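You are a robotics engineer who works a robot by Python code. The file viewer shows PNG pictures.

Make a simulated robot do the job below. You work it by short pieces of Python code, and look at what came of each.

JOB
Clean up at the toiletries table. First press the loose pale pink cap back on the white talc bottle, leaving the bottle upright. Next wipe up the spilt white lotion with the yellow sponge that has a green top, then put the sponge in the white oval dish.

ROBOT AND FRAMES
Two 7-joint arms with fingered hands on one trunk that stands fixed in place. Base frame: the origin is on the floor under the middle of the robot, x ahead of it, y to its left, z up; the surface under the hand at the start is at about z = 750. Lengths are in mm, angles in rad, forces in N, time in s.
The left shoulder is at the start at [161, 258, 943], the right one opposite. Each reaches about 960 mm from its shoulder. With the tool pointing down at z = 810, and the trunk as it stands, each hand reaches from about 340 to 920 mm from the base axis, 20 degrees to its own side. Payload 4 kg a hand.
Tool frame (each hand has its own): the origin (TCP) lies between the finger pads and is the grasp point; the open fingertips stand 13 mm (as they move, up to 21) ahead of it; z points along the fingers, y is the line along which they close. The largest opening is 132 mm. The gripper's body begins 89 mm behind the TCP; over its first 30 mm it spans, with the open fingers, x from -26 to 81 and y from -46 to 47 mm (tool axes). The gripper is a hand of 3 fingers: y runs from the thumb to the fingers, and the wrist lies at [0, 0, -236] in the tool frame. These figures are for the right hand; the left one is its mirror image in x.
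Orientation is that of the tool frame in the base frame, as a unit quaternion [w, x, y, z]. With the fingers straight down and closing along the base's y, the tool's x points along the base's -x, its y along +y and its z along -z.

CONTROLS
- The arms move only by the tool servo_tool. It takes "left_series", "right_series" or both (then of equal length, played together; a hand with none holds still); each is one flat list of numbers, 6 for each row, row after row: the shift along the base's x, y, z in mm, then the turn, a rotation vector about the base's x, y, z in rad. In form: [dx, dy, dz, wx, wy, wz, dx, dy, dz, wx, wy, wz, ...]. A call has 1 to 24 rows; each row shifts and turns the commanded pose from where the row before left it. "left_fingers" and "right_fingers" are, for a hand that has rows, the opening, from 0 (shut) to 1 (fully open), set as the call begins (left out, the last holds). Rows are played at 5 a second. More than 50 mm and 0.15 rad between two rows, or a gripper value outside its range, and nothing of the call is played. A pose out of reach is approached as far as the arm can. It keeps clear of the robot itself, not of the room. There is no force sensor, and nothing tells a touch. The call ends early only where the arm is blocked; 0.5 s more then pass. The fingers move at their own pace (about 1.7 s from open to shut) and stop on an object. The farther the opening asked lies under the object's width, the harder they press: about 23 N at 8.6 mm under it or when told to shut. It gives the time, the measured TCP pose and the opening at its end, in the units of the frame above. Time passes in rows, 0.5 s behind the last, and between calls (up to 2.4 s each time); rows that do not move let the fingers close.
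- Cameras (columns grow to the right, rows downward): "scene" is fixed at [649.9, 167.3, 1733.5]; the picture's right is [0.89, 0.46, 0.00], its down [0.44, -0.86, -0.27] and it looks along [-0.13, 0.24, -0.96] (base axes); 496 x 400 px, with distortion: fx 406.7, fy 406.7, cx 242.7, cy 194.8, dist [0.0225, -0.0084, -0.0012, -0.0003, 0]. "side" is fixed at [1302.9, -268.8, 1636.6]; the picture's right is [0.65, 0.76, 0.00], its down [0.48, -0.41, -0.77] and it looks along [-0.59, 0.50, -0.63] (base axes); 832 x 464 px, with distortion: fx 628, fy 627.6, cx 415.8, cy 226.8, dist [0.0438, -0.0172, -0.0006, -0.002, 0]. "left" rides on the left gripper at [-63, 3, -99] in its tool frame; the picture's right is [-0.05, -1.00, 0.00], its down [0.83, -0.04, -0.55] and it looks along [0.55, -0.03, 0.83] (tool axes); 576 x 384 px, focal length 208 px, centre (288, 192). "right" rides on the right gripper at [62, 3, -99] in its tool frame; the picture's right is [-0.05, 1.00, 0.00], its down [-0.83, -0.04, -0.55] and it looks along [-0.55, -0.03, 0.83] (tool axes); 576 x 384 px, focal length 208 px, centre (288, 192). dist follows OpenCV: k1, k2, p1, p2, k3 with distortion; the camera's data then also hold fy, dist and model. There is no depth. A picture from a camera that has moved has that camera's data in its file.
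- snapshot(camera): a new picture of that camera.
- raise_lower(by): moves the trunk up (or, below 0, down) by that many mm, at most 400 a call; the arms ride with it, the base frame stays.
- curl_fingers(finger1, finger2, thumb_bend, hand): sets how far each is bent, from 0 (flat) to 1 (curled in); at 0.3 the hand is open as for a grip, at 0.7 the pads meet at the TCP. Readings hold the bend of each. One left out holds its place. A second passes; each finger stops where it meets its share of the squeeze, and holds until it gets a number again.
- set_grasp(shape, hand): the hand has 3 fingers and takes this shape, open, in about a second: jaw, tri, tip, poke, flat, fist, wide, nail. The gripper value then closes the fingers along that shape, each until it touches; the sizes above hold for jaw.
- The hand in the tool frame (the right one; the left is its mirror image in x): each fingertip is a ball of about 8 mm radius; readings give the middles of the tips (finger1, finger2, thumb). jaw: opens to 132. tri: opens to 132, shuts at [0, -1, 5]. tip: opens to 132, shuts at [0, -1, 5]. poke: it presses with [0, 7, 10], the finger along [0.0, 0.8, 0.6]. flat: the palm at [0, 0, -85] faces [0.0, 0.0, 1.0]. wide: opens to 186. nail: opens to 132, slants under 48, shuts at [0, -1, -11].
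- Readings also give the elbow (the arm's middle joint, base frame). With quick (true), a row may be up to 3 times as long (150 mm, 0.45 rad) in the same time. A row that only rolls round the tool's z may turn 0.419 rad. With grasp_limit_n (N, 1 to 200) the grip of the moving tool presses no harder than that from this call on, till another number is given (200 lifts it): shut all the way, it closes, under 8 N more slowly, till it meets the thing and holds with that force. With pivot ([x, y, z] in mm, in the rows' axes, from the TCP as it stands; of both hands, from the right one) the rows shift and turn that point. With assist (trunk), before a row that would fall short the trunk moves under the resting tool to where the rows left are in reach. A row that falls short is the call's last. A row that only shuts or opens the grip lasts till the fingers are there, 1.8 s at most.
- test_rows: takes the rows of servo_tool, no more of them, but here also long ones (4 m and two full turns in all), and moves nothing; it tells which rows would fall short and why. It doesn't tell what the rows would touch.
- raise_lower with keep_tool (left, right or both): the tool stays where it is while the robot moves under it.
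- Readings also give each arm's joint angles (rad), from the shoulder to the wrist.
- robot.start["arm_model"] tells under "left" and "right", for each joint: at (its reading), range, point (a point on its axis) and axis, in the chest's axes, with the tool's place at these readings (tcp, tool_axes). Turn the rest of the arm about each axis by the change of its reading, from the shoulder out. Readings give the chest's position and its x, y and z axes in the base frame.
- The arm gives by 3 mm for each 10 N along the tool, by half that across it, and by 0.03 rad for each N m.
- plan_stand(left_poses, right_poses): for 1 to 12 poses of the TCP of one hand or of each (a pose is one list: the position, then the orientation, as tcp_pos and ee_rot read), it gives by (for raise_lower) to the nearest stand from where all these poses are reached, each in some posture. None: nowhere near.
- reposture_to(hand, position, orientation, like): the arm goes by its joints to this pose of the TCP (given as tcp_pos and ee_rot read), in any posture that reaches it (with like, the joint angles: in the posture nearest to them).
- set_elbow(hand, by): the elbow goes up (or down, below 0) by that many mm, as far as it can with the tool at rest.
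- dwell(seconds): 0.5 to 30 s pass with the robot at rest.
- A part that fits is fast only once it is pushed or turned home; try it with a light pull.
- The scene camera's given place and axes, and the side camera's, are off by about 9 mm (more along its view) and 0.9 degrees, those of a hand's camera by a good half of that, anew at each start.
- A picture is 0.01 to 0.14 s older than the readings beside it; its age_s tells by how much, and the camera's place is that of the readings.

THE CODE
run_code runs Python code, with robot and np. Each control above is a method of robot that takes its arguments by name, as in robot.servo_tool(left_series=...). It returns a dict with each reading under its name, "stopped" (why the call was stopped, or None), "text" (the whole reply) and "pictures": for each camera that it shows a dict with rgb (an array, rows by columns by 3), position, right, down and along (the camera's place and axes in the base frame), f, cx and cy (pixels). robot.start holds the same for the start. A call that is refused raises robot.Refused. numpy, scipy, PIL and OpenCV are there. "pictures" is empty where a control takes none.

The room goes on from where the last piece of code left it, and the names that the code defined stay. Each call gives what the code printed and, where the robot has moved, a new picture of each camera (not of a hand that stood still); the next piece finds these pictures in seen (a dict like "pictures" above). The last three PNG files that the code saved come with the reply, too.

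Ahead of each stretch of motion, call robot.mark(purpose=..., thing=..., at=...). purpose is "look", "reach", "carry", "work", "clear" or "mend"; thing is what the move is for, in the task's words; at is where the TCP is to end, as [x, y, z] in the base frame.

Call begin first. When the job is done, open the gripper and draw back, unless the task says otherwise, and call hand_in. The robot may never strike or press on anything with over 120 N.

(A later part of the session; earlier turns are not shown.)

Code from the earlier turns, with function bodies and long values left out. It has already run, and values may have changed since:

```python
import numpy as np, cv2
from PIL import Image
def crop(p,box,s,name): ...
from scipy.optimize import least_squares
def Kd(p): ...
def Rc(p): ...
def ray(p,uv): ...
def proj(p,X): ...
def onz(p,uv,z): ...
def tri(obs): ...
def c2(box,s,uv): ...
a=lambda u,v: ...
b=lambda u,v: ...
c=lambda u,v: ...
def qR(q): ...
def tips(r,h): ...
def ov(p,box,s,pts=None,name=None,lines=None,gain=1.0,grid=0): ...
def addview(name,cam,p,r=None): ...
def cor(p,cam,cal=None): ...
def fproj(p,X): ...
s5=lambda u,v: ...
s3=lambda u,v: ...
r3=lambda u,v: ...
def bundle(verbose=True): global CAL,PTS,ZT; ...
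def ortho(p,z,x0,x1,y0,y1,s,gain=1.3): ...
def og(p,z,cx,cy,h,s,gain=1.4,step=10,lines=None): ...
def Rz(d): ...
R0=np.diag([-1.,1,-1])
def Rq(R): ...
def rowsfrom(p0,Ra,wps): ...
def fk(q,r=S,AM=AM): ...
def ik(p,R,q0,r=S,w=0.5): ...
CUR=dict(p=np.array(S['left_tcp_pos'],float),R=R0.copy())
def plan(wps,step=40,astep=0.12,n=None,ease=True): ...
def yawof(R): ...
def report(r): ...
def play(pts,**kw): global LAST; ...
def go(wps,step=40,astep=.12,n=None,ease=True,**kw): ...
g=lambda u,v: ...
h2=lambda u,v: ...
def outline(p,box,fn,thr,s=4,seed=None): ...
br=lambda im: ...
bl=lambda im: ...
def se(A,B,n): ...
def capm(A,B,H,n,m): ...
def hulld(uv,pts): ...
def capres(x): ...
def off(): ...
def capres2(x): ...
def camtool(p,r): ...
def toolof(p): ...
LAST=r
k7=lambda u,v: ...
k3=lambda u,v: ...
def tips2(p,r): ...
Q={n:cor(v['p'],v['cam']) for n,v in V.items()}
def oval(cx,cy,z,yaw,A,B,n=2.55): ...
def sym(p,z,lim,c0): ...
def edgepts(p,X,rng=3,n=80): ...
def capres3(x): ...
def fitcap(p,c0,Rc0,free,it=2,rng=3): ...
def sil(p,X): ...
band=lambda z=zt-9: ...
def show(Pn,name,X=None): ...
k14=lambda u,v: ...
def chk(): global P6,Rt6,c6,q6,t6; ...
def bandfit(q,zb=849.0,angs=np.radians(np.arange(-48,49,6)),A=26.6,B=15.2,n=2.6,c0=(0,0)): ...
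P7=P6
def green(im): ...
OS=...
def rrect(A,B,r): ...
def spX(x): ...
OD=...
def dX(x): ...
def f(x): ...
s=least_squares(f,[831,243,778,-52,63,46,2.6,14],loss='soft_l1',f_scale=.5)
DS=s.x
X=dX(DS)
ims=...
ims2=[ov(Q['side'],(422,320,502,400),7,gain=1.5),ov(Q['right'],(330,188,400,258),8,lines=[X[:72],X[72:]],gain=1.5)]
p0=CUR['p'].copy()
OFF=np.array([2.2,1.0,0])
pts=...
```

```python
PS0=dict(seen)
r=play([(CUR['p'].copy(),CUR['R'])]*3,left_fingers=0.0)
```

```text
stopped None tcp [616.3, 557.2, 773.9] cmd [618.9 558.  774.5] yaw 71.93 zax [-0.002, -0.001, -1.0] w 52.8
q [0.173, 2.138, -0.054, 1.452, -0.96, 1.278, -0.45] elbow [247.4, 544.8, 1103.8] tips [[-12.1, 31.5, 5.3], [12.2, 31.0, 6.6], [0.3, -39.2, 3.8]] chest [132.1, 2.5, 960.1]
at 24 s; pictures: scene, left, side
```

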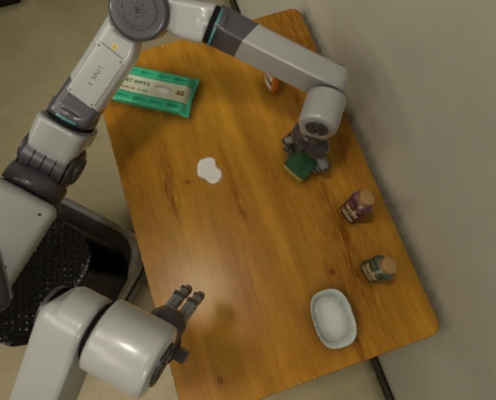

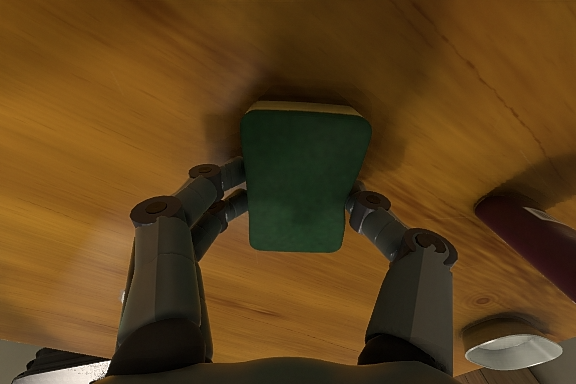

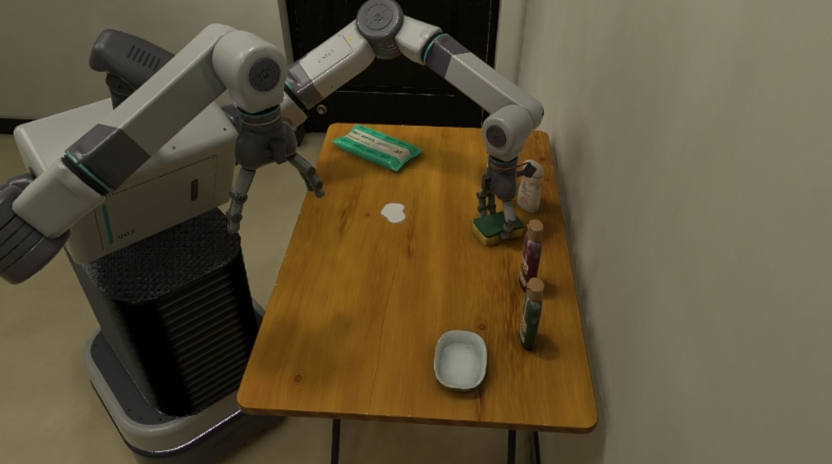

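```python
PS1=dict(seen)
RW=Rz(88)@R0
robot.mark(purpose='carry',thing='yellow sponge with a green top',at=[490,434,778])
pts=plan([(CUR['p']+[-4,-5,20],CUR['R']),(np.array([555,497,808])+OFF,Rz(80)@R0),(np.array([497,440,793])+OFF,RW),(np.array([490,434,779])+OFF,RW)],step=30)
t_=robot.test_rows(left_series=rowsfrom(CUR['p'],CUR['R'],pts+[(np.array([x_,434,770.]),RW) for x_ in (490,450,410,370,345,400,490)]));print(t_['text'])
r=play(pts)
```

```text
every row is in reach
left fingertips at the last pose, as now bent (base frame): [[458.0, 445.0, 765.0], [457.0, 421.0, 765.0], [528.0, 431.0, 767.0]]
stopped None tcp [491.7, 433.7, 779.9] cmd [492.2 435.  779. ] yaw 88.06 zax [0.001, -0.001, -1.0] w 32.2
q [0.71, 2.225, -0.398, 2.068, -1.033, 1.192, 0.15] elbow [144.3, 535.6, 1140.3] tips [[-12.4, 1.8, 5.1], [11.8, 2.9, 4.6], [-0.4, -47.1, 3.8]] chest [131.6, 2.3, 960.1]
at 27 s; pictures: scene, left, side
```

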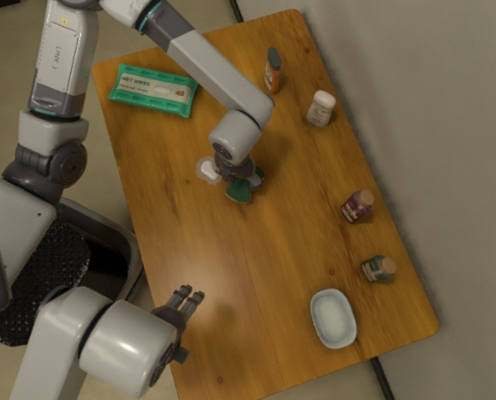

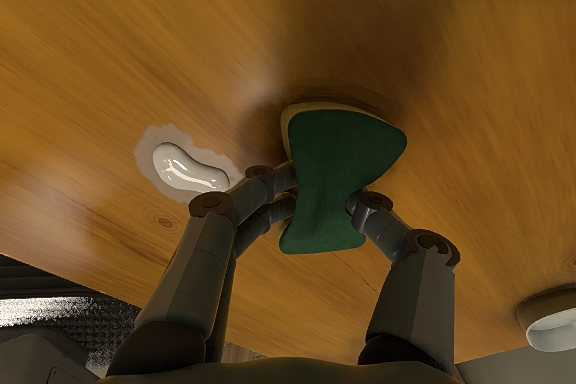

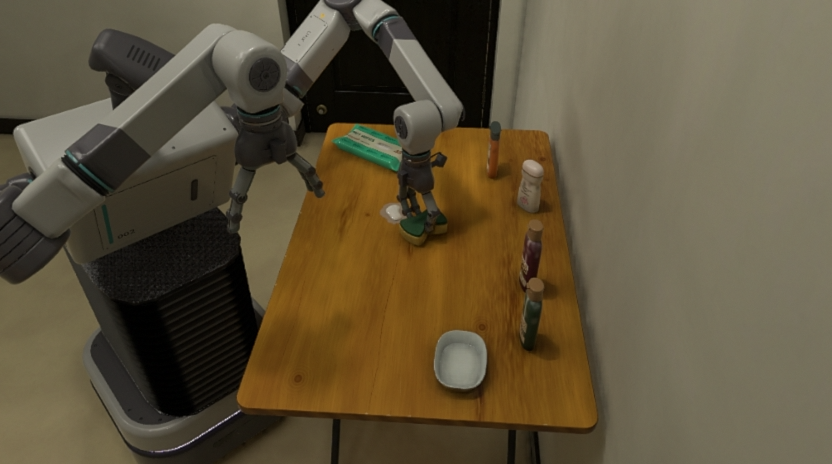

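```python
PA=dict(seen);qa=cor(PA['left'],'left');print(LAST['text'])
ov(qa,(120,85,430,275),4,None,'a.png',gain=1.5)
ov(PA['side'],(370,180,460,255),12,None,'b.png',gain=1.6)
Image.fromarray(np.hstack([og(cor(PA[n],n),ZT,416,433,70,3.5,gain=1.2) for n in ['scene','side','left']])).save('c.png')
```

```text
clock: 27.1
left_tcp_pos: [491.7, 433.7, 779.9]
left_ee_rot: [0.0, -0.695, 0.719, -0.001]
left_gripper_width: 32.2
left_shape: jaw
left_bend: [0.72, 0.72, 0.48]
left_fingertips: [[-12.4, 1.8, 5.1], [11.8, 2.9, 4.6], [-0.4, -47.1, 3.8]]
left_joint angles: [0.71, 2.225, -0.398, 2.068, -1.033, 1.192, 0.15]
left_elbow: [144.3, 535.6, 1140.3]
right_tcp_pos: [559.9, 79.6, 1032.4]
right_ee_rot: [-0.001, 0.0, 1.0, -0.001]
right_gripper_width: 132.1
right_shape: jaw
right_bend: [0.3, 0.3, 0.3]
right_fingertips: [[11.8, 74.0, 4.4], [-11.9, 73.2, 4.5], [-1.0, -74.9, 3.6]]
right_joint angles: [2.501, 0.073, -1.166, 1.464, 2.009, -2.014, 0.012]
right_elbow: [461.8, -257.7, 1102.5]
left joints allow a turn about the tool's z of: [3.316, -2.967]
trunk travel left (down, up): [-25.0, 437.0]
chest position: [131.6, 2.3, 960.1]
chest axes: [[0.8828, -0.001, -0.4697], [0.0, 1.0, -0.002], [0.4697, 0.0018, 0.8828]]
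at 27 s; pictures: a.png, b.png, c.png
```

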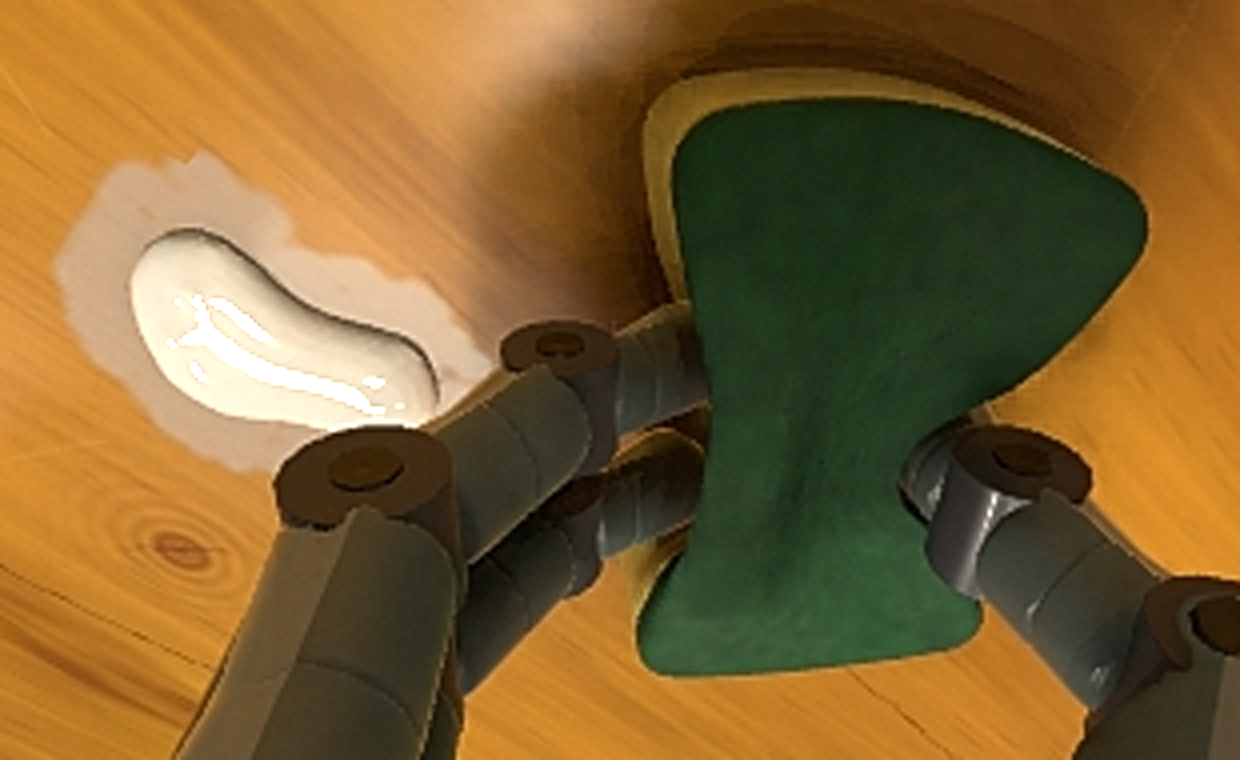

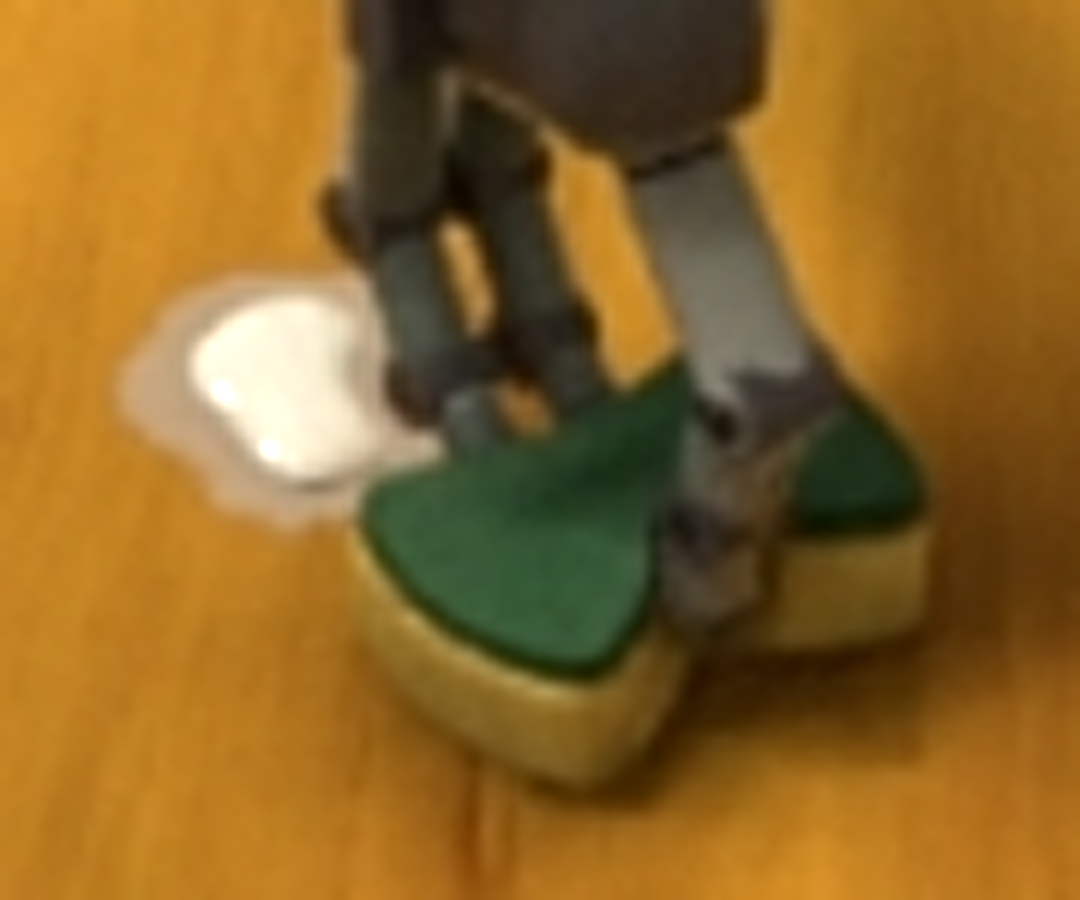

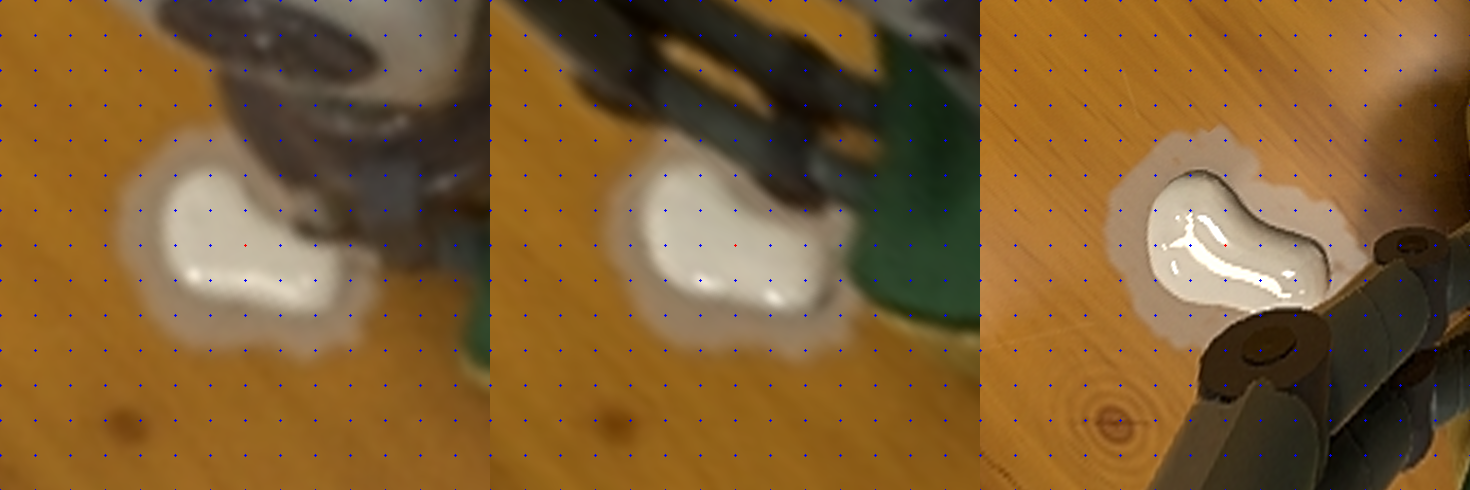

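```python
robot.mark(purpose='work',thing='spilt white lotion',at=[490,434,772])
p0=CUR['p'].copy()
r=play([(p0+[0,0,-z],CUR['R']) for z in (3,5.5,6.5)],left_fingers=0.32)
```

```text
stopped None tcp [490.6, 434.3, 773.0] cmd [492.2 435.  772.5] yaw 88.06 zax [0.001, -0.001, -1.0] w 50.6
q [0.702, 2.22, -0.403, 2.073, -1.044, 1.178, 0.155] elbow [146.9, 535.0, 1139.9] tips [[-12.2, 34.8, 4.7], [12.2, 35.9, 4.6], [-1.0, -32.2, 3.3]] chest [131.7, 2.3, 960.1]
at 29 s; pictures: scene, left, side
```

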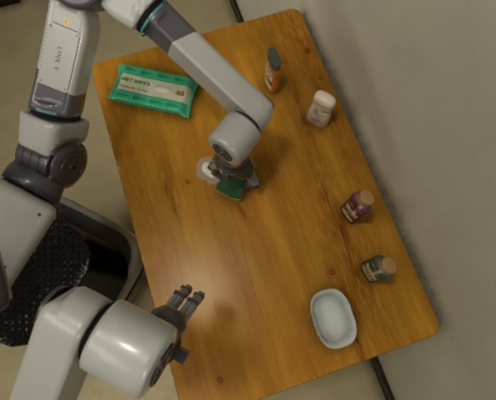

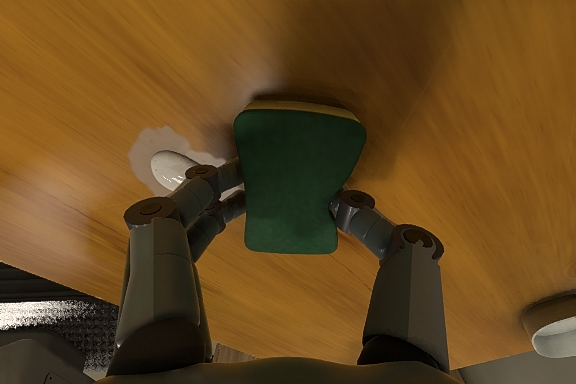

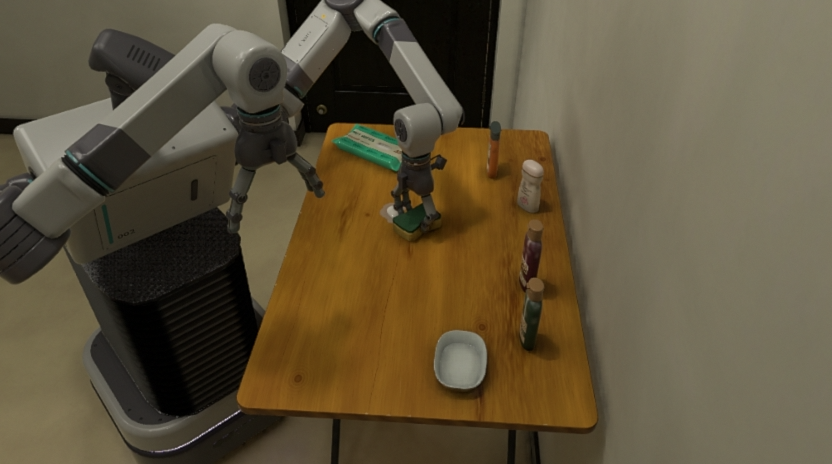

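```python
robot.mark(purpose='work',thing='spilt white lotion',at=[352,434,769])
xs=[487,478,464,450,436,422,408,394,380,368,358,352]
zs=[770.5]+[768.8]*11
r=play([(np.array([x_,434,z_])+OFF,RW) for x_,z_ in zip(xs,zs)])
```

```text
stopped None tcp [350.4, 434.0, 770.2] cmd [354.2 435.  768.8] yaw 88.05 zax [0.003, -0.003, -1.0] w 39.4
q [1.372, 2.405, -0.965, 2.417, -1.162, 1.271, 0.068] elbow [-7.6, 505.1, 1106.0] tips [[-11.8, 27.1, 6.0], [12.6, 25.5, 6.6], [0.0, -33.1, 5.2]] chest [131.2, 1.3, 960.1]
at 32 s; pictures: scene, left, side
```

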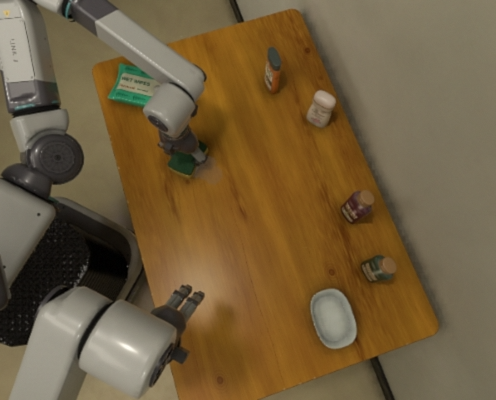

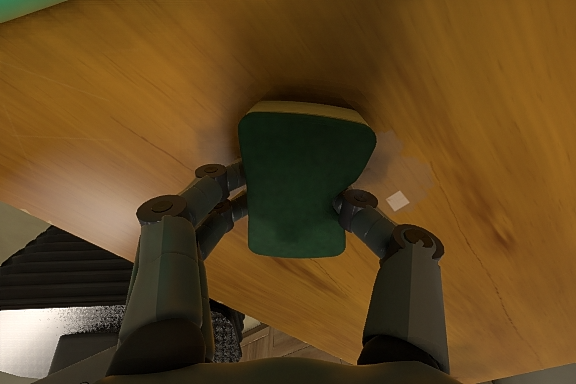

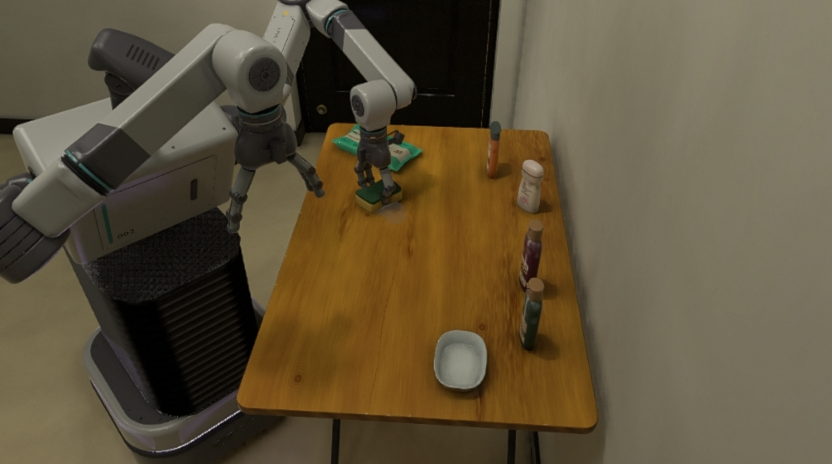

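```python
def spillview(Pn,name='a.png',h=100,s=4):
    a_=[og(cor(Pn[n],n),ZT,416,433,h,s,gain=1.5,step=20) for n in ['scene','side','left'] ]
    b_=og(Q['scene'],ZT,416,433,h,s,gain=1.5,step=20)
    Image.fromarray(np.vstack([np.hstack(a_[:2]),np.hstack([a_[2],b_])])).resize((1200,1200)).save(name)
PB=dict(seen);spillview(PB)
ov(PB['left'],(170,85,470,275),4,None,'b.png',gain=1.7);
```

```text
at 32 s; pictures: a.png, b.png
```

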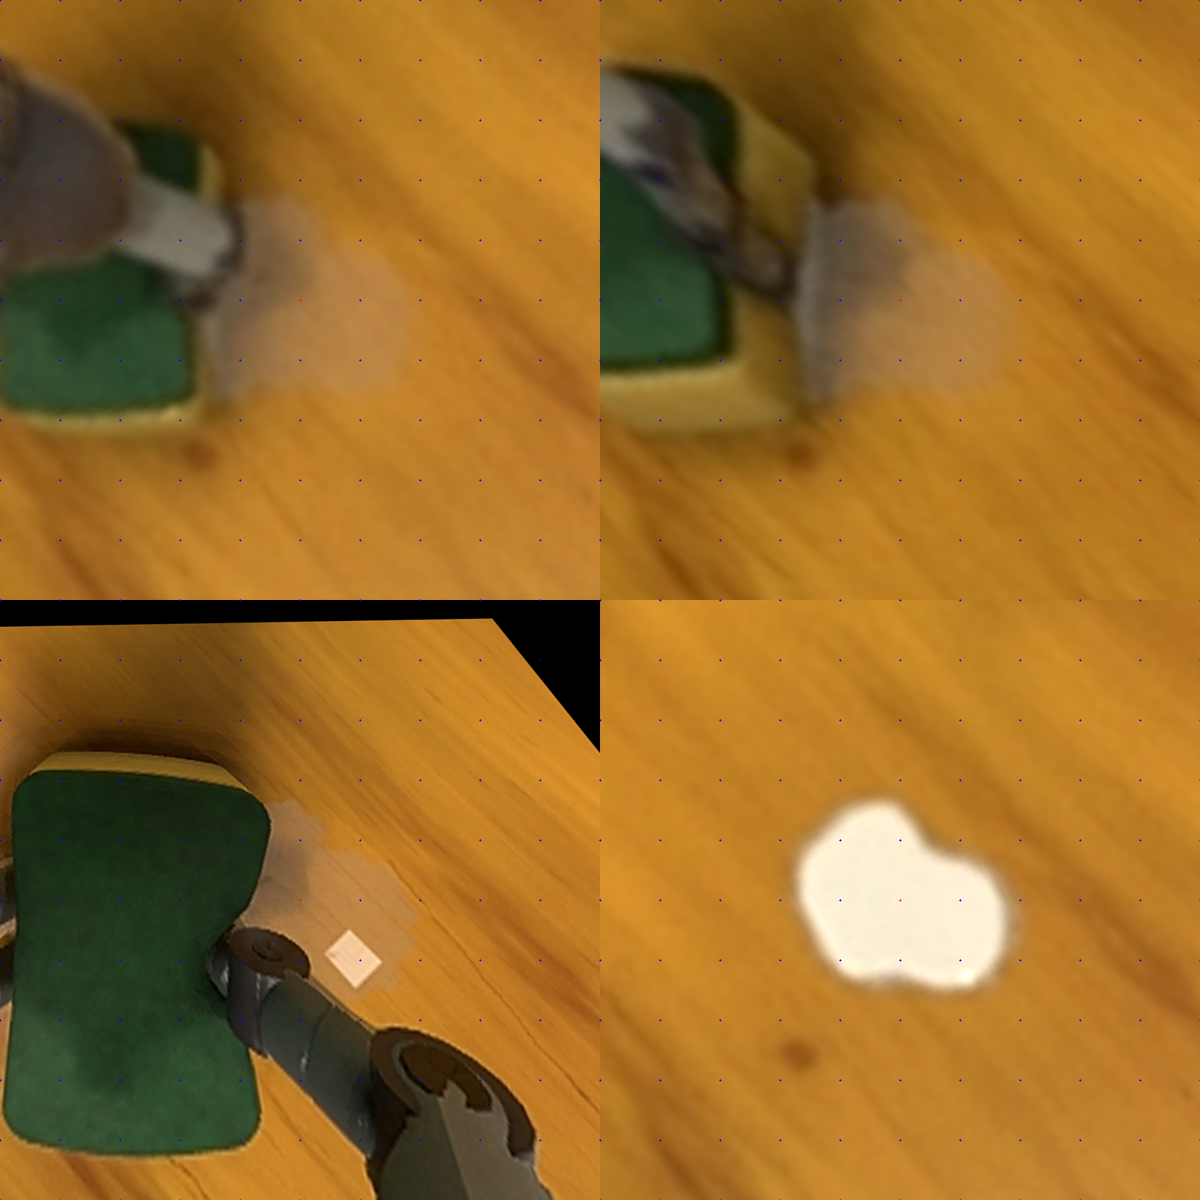

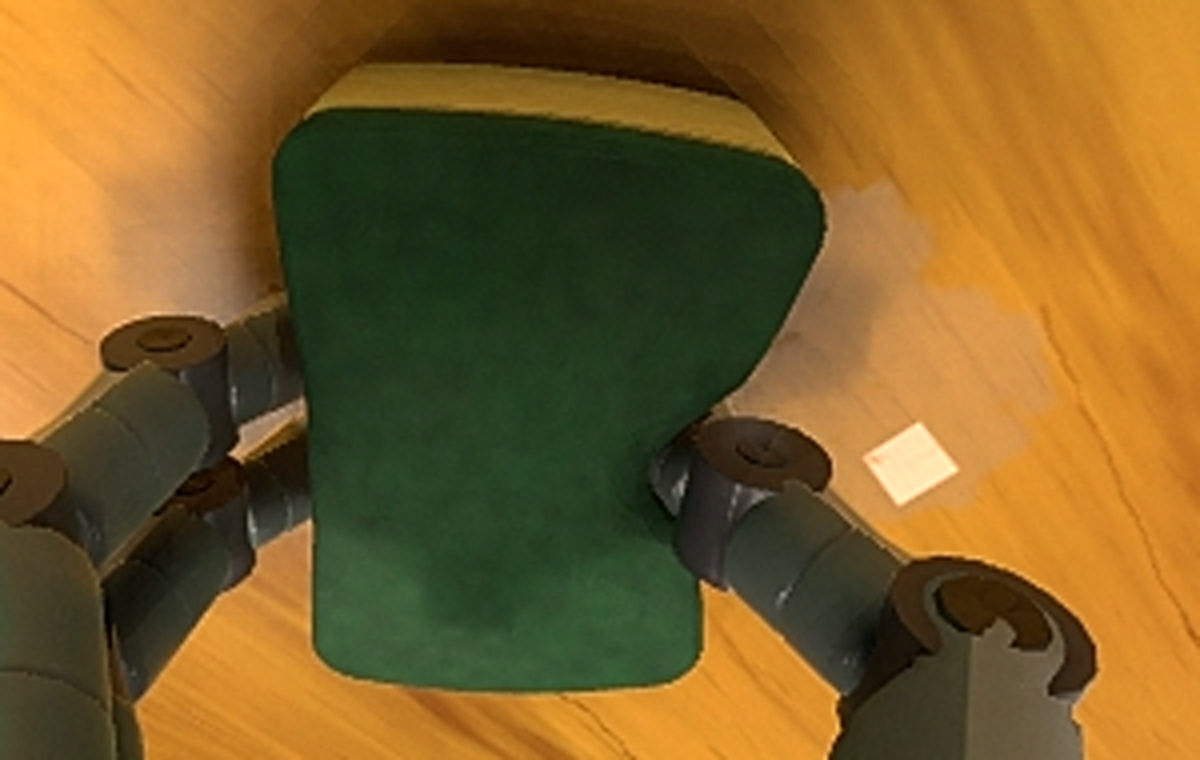

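```python
robot.mark(purpose='work',thing='spilt white lotion',at=[492,434,769])
xs=[358,371,386,401,416,431,446,461,475,486,492]
r=play([(np.array([x_,434,768.3])+OFF,RW) for x_ in xs])
```

```text
stopped None tcp [490.3, 433.7, 770.4] cmd [494.2 435.  768.3] yaw 88.06 zax [-0.003, -0.003, -1.0] w 39.9
q [1.028, 1.831, -0.497, 2.051, -1.346, 1.525, 0.309] elbow [146.8, 591.9, 1020.1] tips [[-12.1, 29.2, 6.1], [12.3, 28.4, 5.6], [0.5, -31.1, 4.7]] chest [130.7, 1.6, 960.7]
at 35 s; pictures: scene, left, side
```

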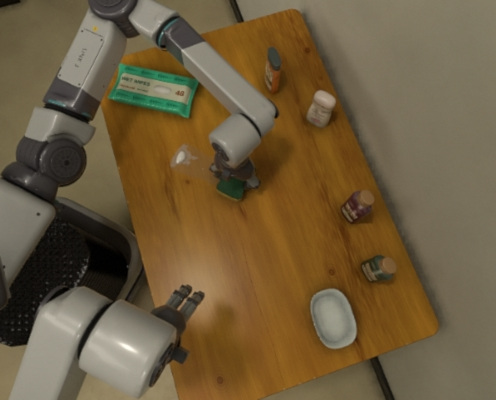

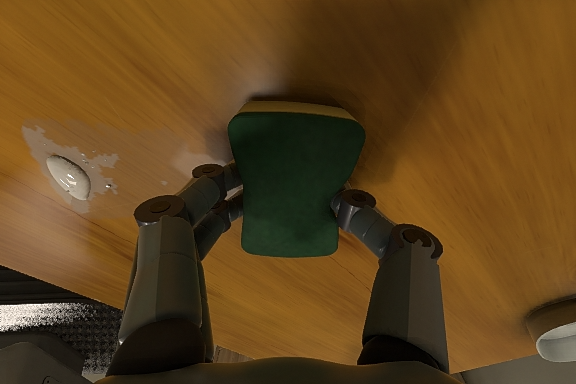

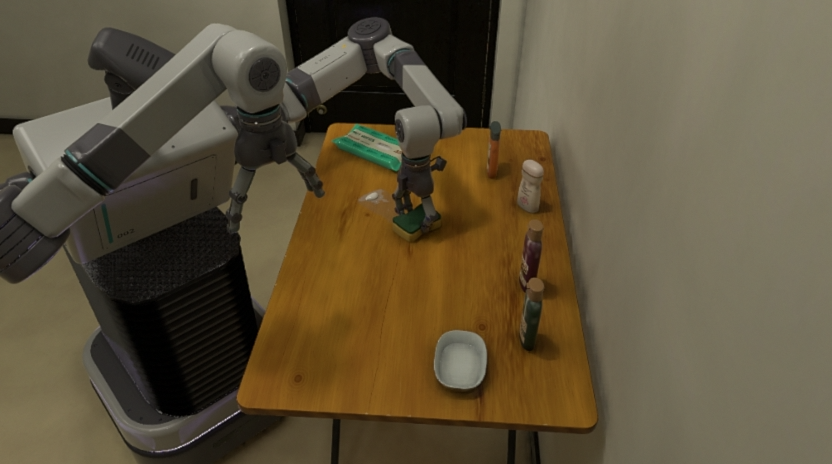

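```python
PC=dict(seen);spillview(PC,h=120,s=3)
ov(PC['left'],(0,60,400,290),3,None,'b.png',gain=1.5);
```

```text
at 35 s; pictures: a.png, b.png
```

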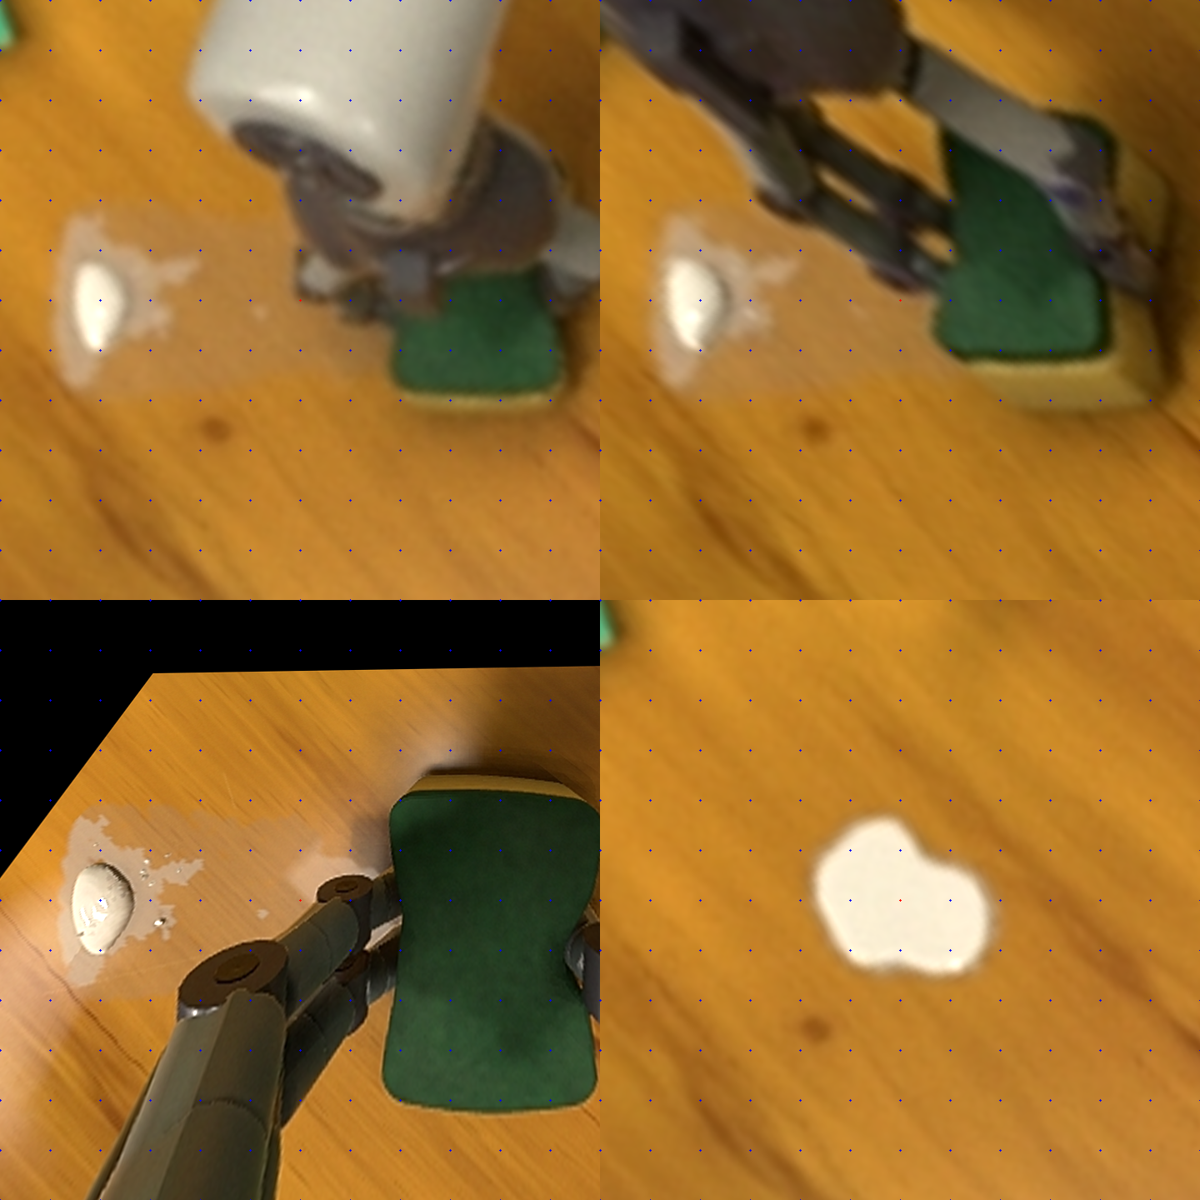

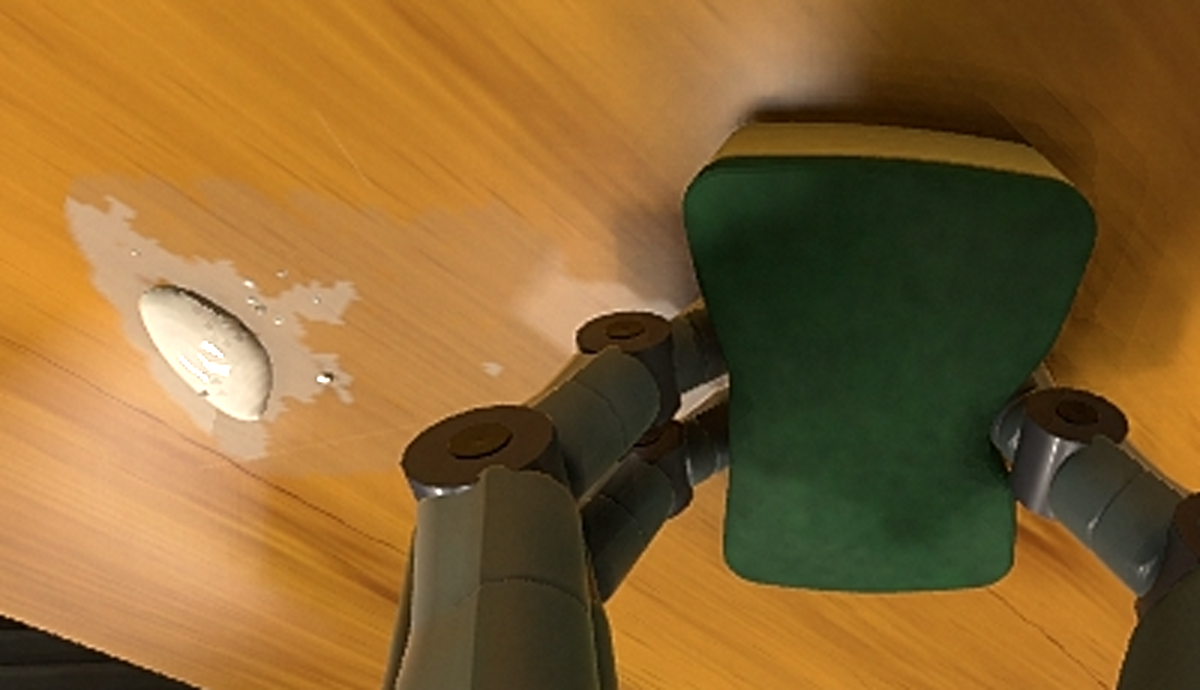

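```python
W=lambda x_,y_,z_,R_=RW:(np.array([x_,y_,z_],float)+OFF,R_)
pts=[W(x_,433,768.3) for x_ in (485,470,452,434,416,400)]+[W(386,433,774),W(368,433,783),W(348,433,785),W(332,433,782),W(324,433,775),W(322,433,770),W(322,433,767.8)]
print(robot.test_rows(left_series=rowsfrom(CUR['p'],CUR['R'],pts))['text'])
print(robot.test_rows(left_series=rowsfrom(CUR['p'],CUR['R'],pts+[W(310,433,768),W(300,433,768)]))['text'])
```

```text
every row is in reach
left fingertips at the last pose, as now bent (base frame): [[293.0, 445.0, 762.0], [292.0, 421.0, 762.0], [352.0, 431.0, 763.0]]
every row is in reach
left fingertips at the last pose, as now bent (base frame): [[271.0, 445.0, 763.0], [270.0, 421.0, 763.0], [330.0, 431.0, 764.0]]
at 35 s; pictures: scene, side
```

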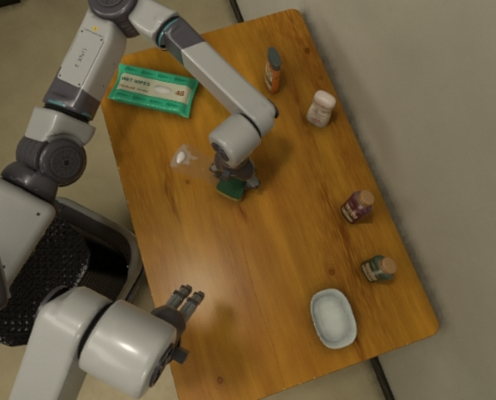

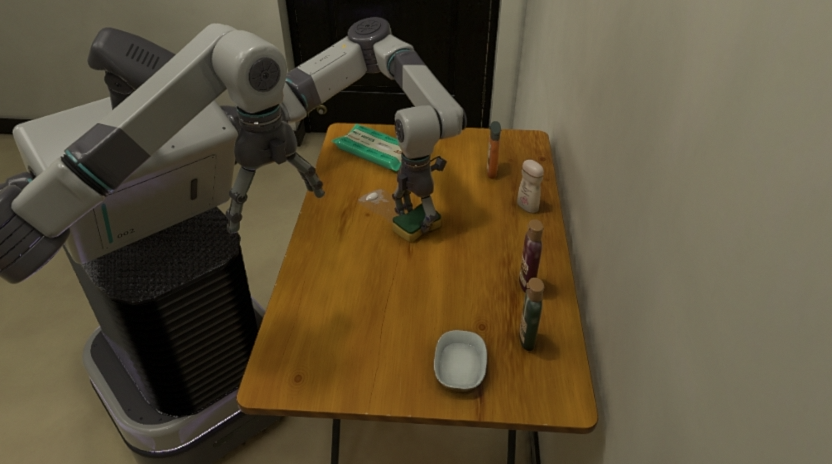

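```python
robot.mark(purpose='work',thing='spilt white lotion',at=[323,433,768])
pts+= [W(323,433,767.8),W(324,433,767.8),W(325,433,767.8),W(326,433,767.8)]
r=play(pts)
robot.mark(purpose='work',thing='spilt white lotion',at=[492,433,768])
xs=[329,333,338,343,349,355,362,370,378,386,395,404,413,422,432,442,452,462,472,481,488,492]
r=play([W(x_,433,767.8) for x_ in xs])
```

```text
stopped None tcp [324.8, 433.0, 769.9] cmd [328.2 434.  767.8] yaw 88.06 zax [-0.003, -0.003, -1.0] w 39.9
q [1.653, 2.381, -1.122, 2.461, -1.264, 1.449, 0.091] elbow [-44.3, 513.6, 1044.1] tips [[-12.8, 28.0, 5.9], [11.3, 27.4, 5.7], [0.0, -31.8, 5.1]] chest [130.7, 1.5, 960.9]
stopped None tcp [490.4, 433.2, 770.7] cmd [494.2 434.  767.8] yaw 87.89 zax [-0.003, -0.003, -1.0] w 39.9
q [1.415, 1.717, -0.803, 2.049, -1.431, 1.648, 0.337] elbow [153.3, 596.6, 976.9] tips [[-12.8, 28.0, 5.9], [11.3, 27.4, 5.7], [0.8, -31.4, 5.0]] chest [130.9, 2.8, 959.4]
at 44 s; pictures: scene, side
```

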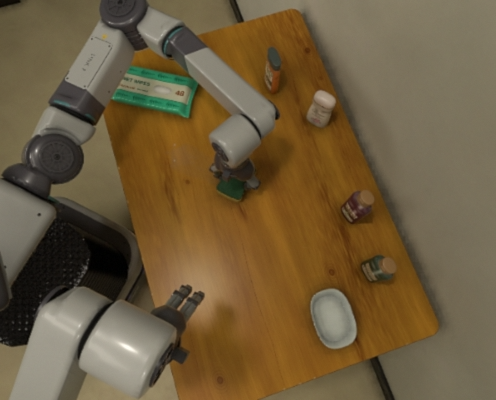

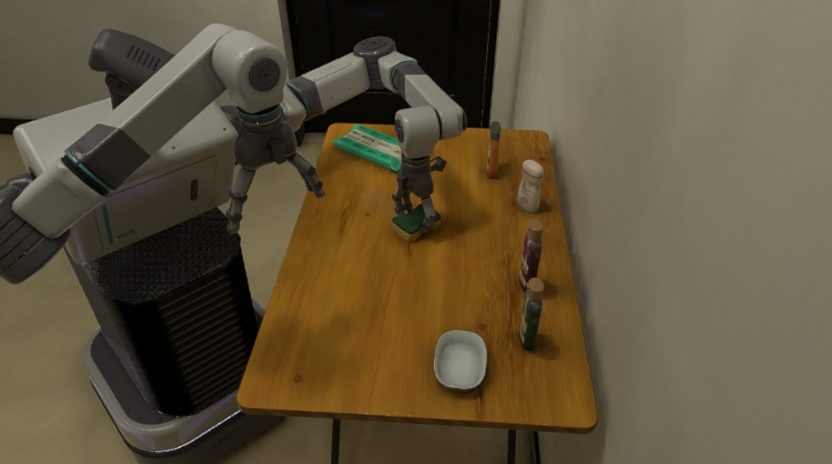

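```python
def spillview(Pn,name='a.png'):
    a_=[ortho(cor(Pn[n],n),ZT,270,560,360,510,2.6,1.5) for n in ['scene','side','left']]
    b_=[ortho(Q[n],ZT,270,560,360,510,2.6,1.5) for n in ['scene','side','left']]
    Image.fromarray(np.hstack([np.vstack(a_),np.vstack(b_)])).save(name)
PD=dict(seen);spillview(PD)
ov(PD['left'],(0,60,400,290),3,None,'b.png',gain=1.5);
```

```text
at 44 s; pictures: a.png, b.png
```

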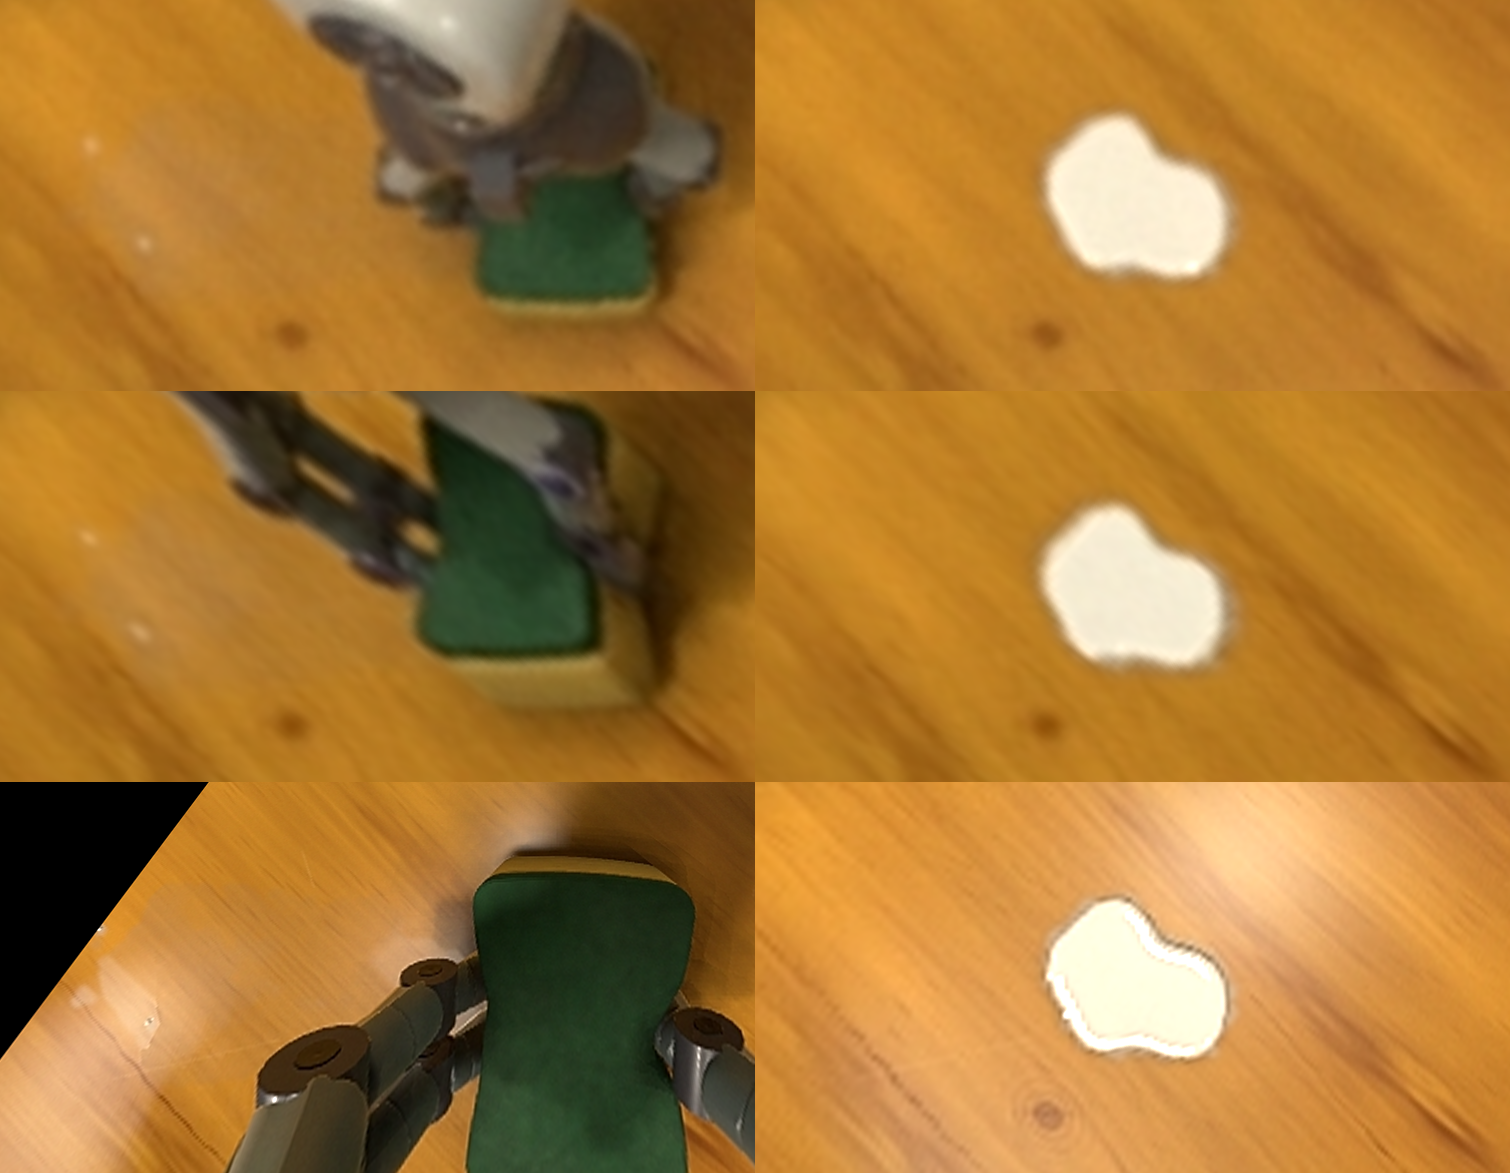

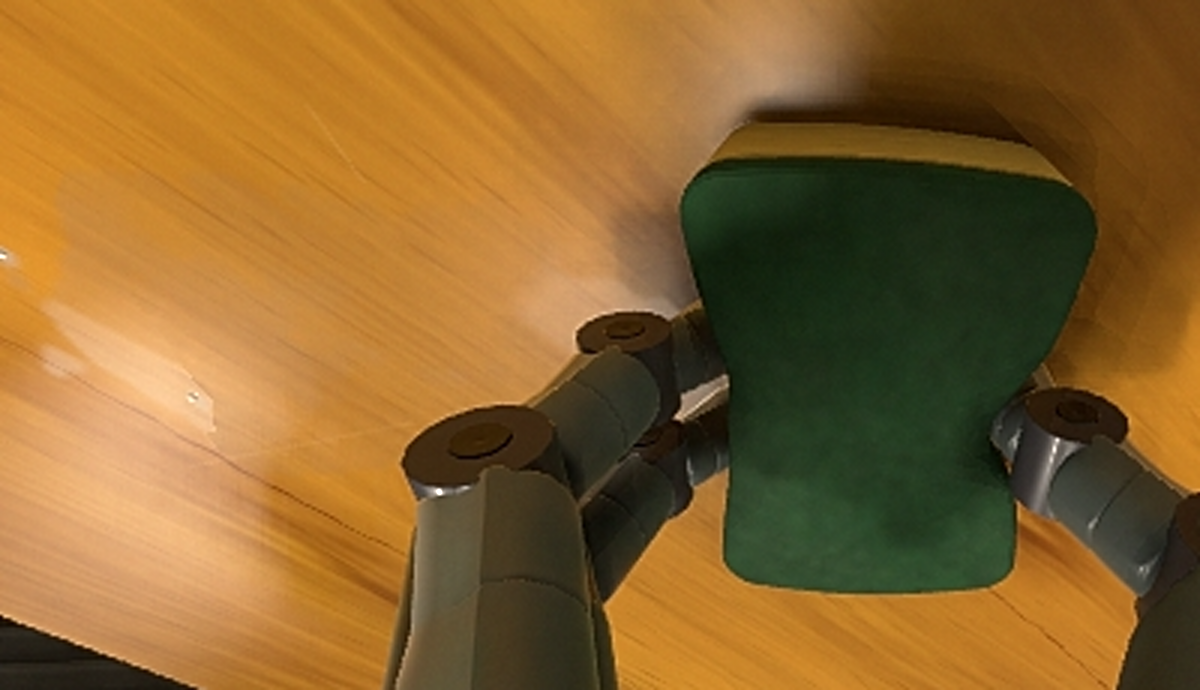

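```python
for xe in (280,286,292):
    pts=[W(x_,433,767.8) for x_ in (485,471,456,441,426,411,397,383,370,358)]+[W(345,433,772),W(328,433,780),W(308,433,782),W(xe+4,433,778),W(xe,433,771),W(xe,433,767.8)]
    t_=robot.test_rows(left_series=rowsfrom(CUR['p'],CUR['R'],pts))['text'];print(xe,t_)
    if t_.startswith('every'): break
```

```text
280 left hand would fall short: row 14, 15 (row 14: joint 4 at its end (1 is at the shoulder); short by 5.0 mm and 0.0 rad; the last pose is in reach with the trunk moved by 50.0 mm; with assist the robot looks for a place from which the rows are in reach)
left fingertips at the last pose, as now bent (base frame): [[252.0, 445.0, 762.0], [251.0, 421.0, 762.0], [310.0, 431.0, 763.0]]
286 every row is in reach
left fingertips at the last pose, as now bent (base frame): [[258.0, 445.0, 762.0], [257.0, 421.0, 762.0], [316.0, 431.0, 763.0]]
at 44 s; pictures: scene, side
```

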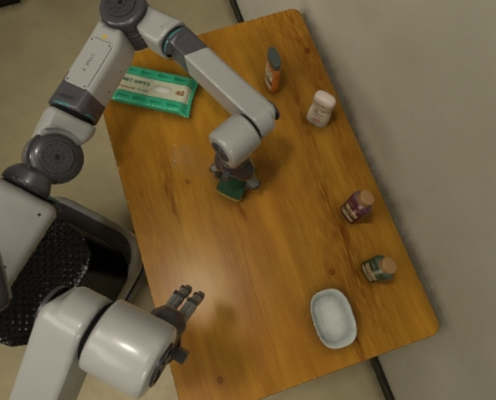

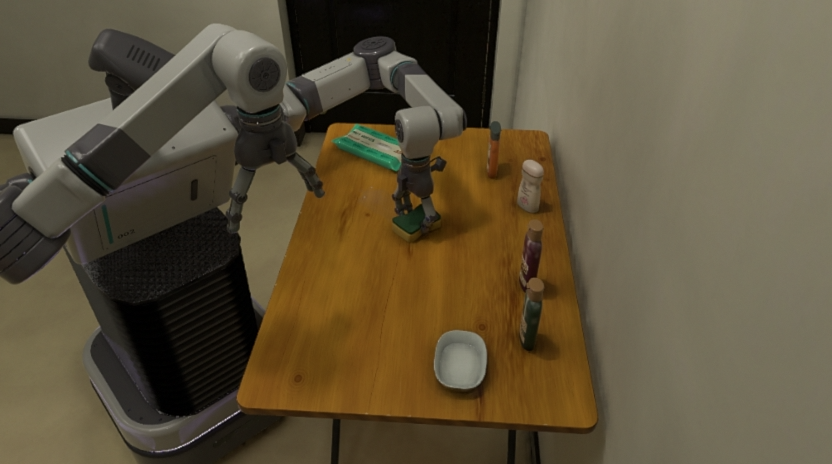

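```python
xe=289
robot.mark(purpose='work',thing='spilt white lotion',at=[xe,433,768])
pts=[W(x_,433,767.8) for x_ in (485,471,456,441,426,411,397,383,370,358)]+[W(345,433,772),W(328,433,780),W(308,433,782),W(xe+4,433,778),W(xe,433,771),W(xe,433,767.8)]
r=play(pts)
```

```text
stopped None tcp [288.0, 434.0, 770.2] cmd [291.2 434.  767.8] yaw 87.89 zax [-0.004, -0.004, -1.0] w 40.0
q [2.498, 2.386, -1.585, 2.515, -1.517, 2.009, 0.108] elbow [-43.9, 512.4, 847.6] tips [[-12.8, 28.0, 5.9], [12.1, 27.2, 6.0], [0.8, -32.3, 4.9]] chest [128.4, 1.5, 963.7]
at 48 s; pictures: scene, left, side
```

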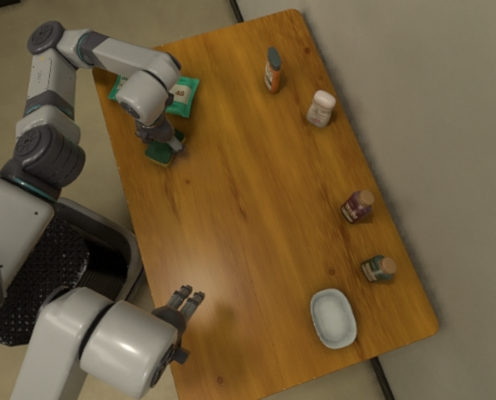

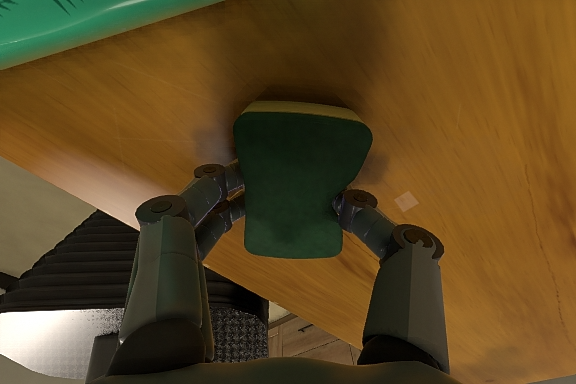

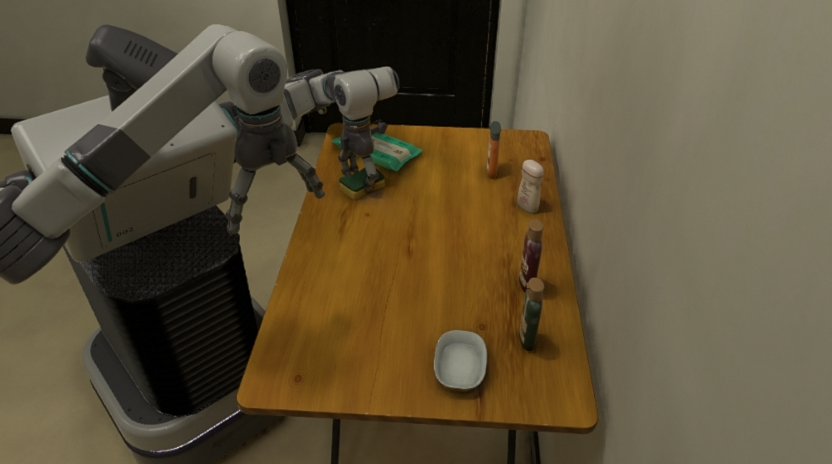

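```python
PE=dict(seen);spillview(PE)
ov(PE['left'],(176,60,576,290),3,None,'b.png',gain=1.5);
```

```text
at 48 s; pictures: a.png, b.png
```

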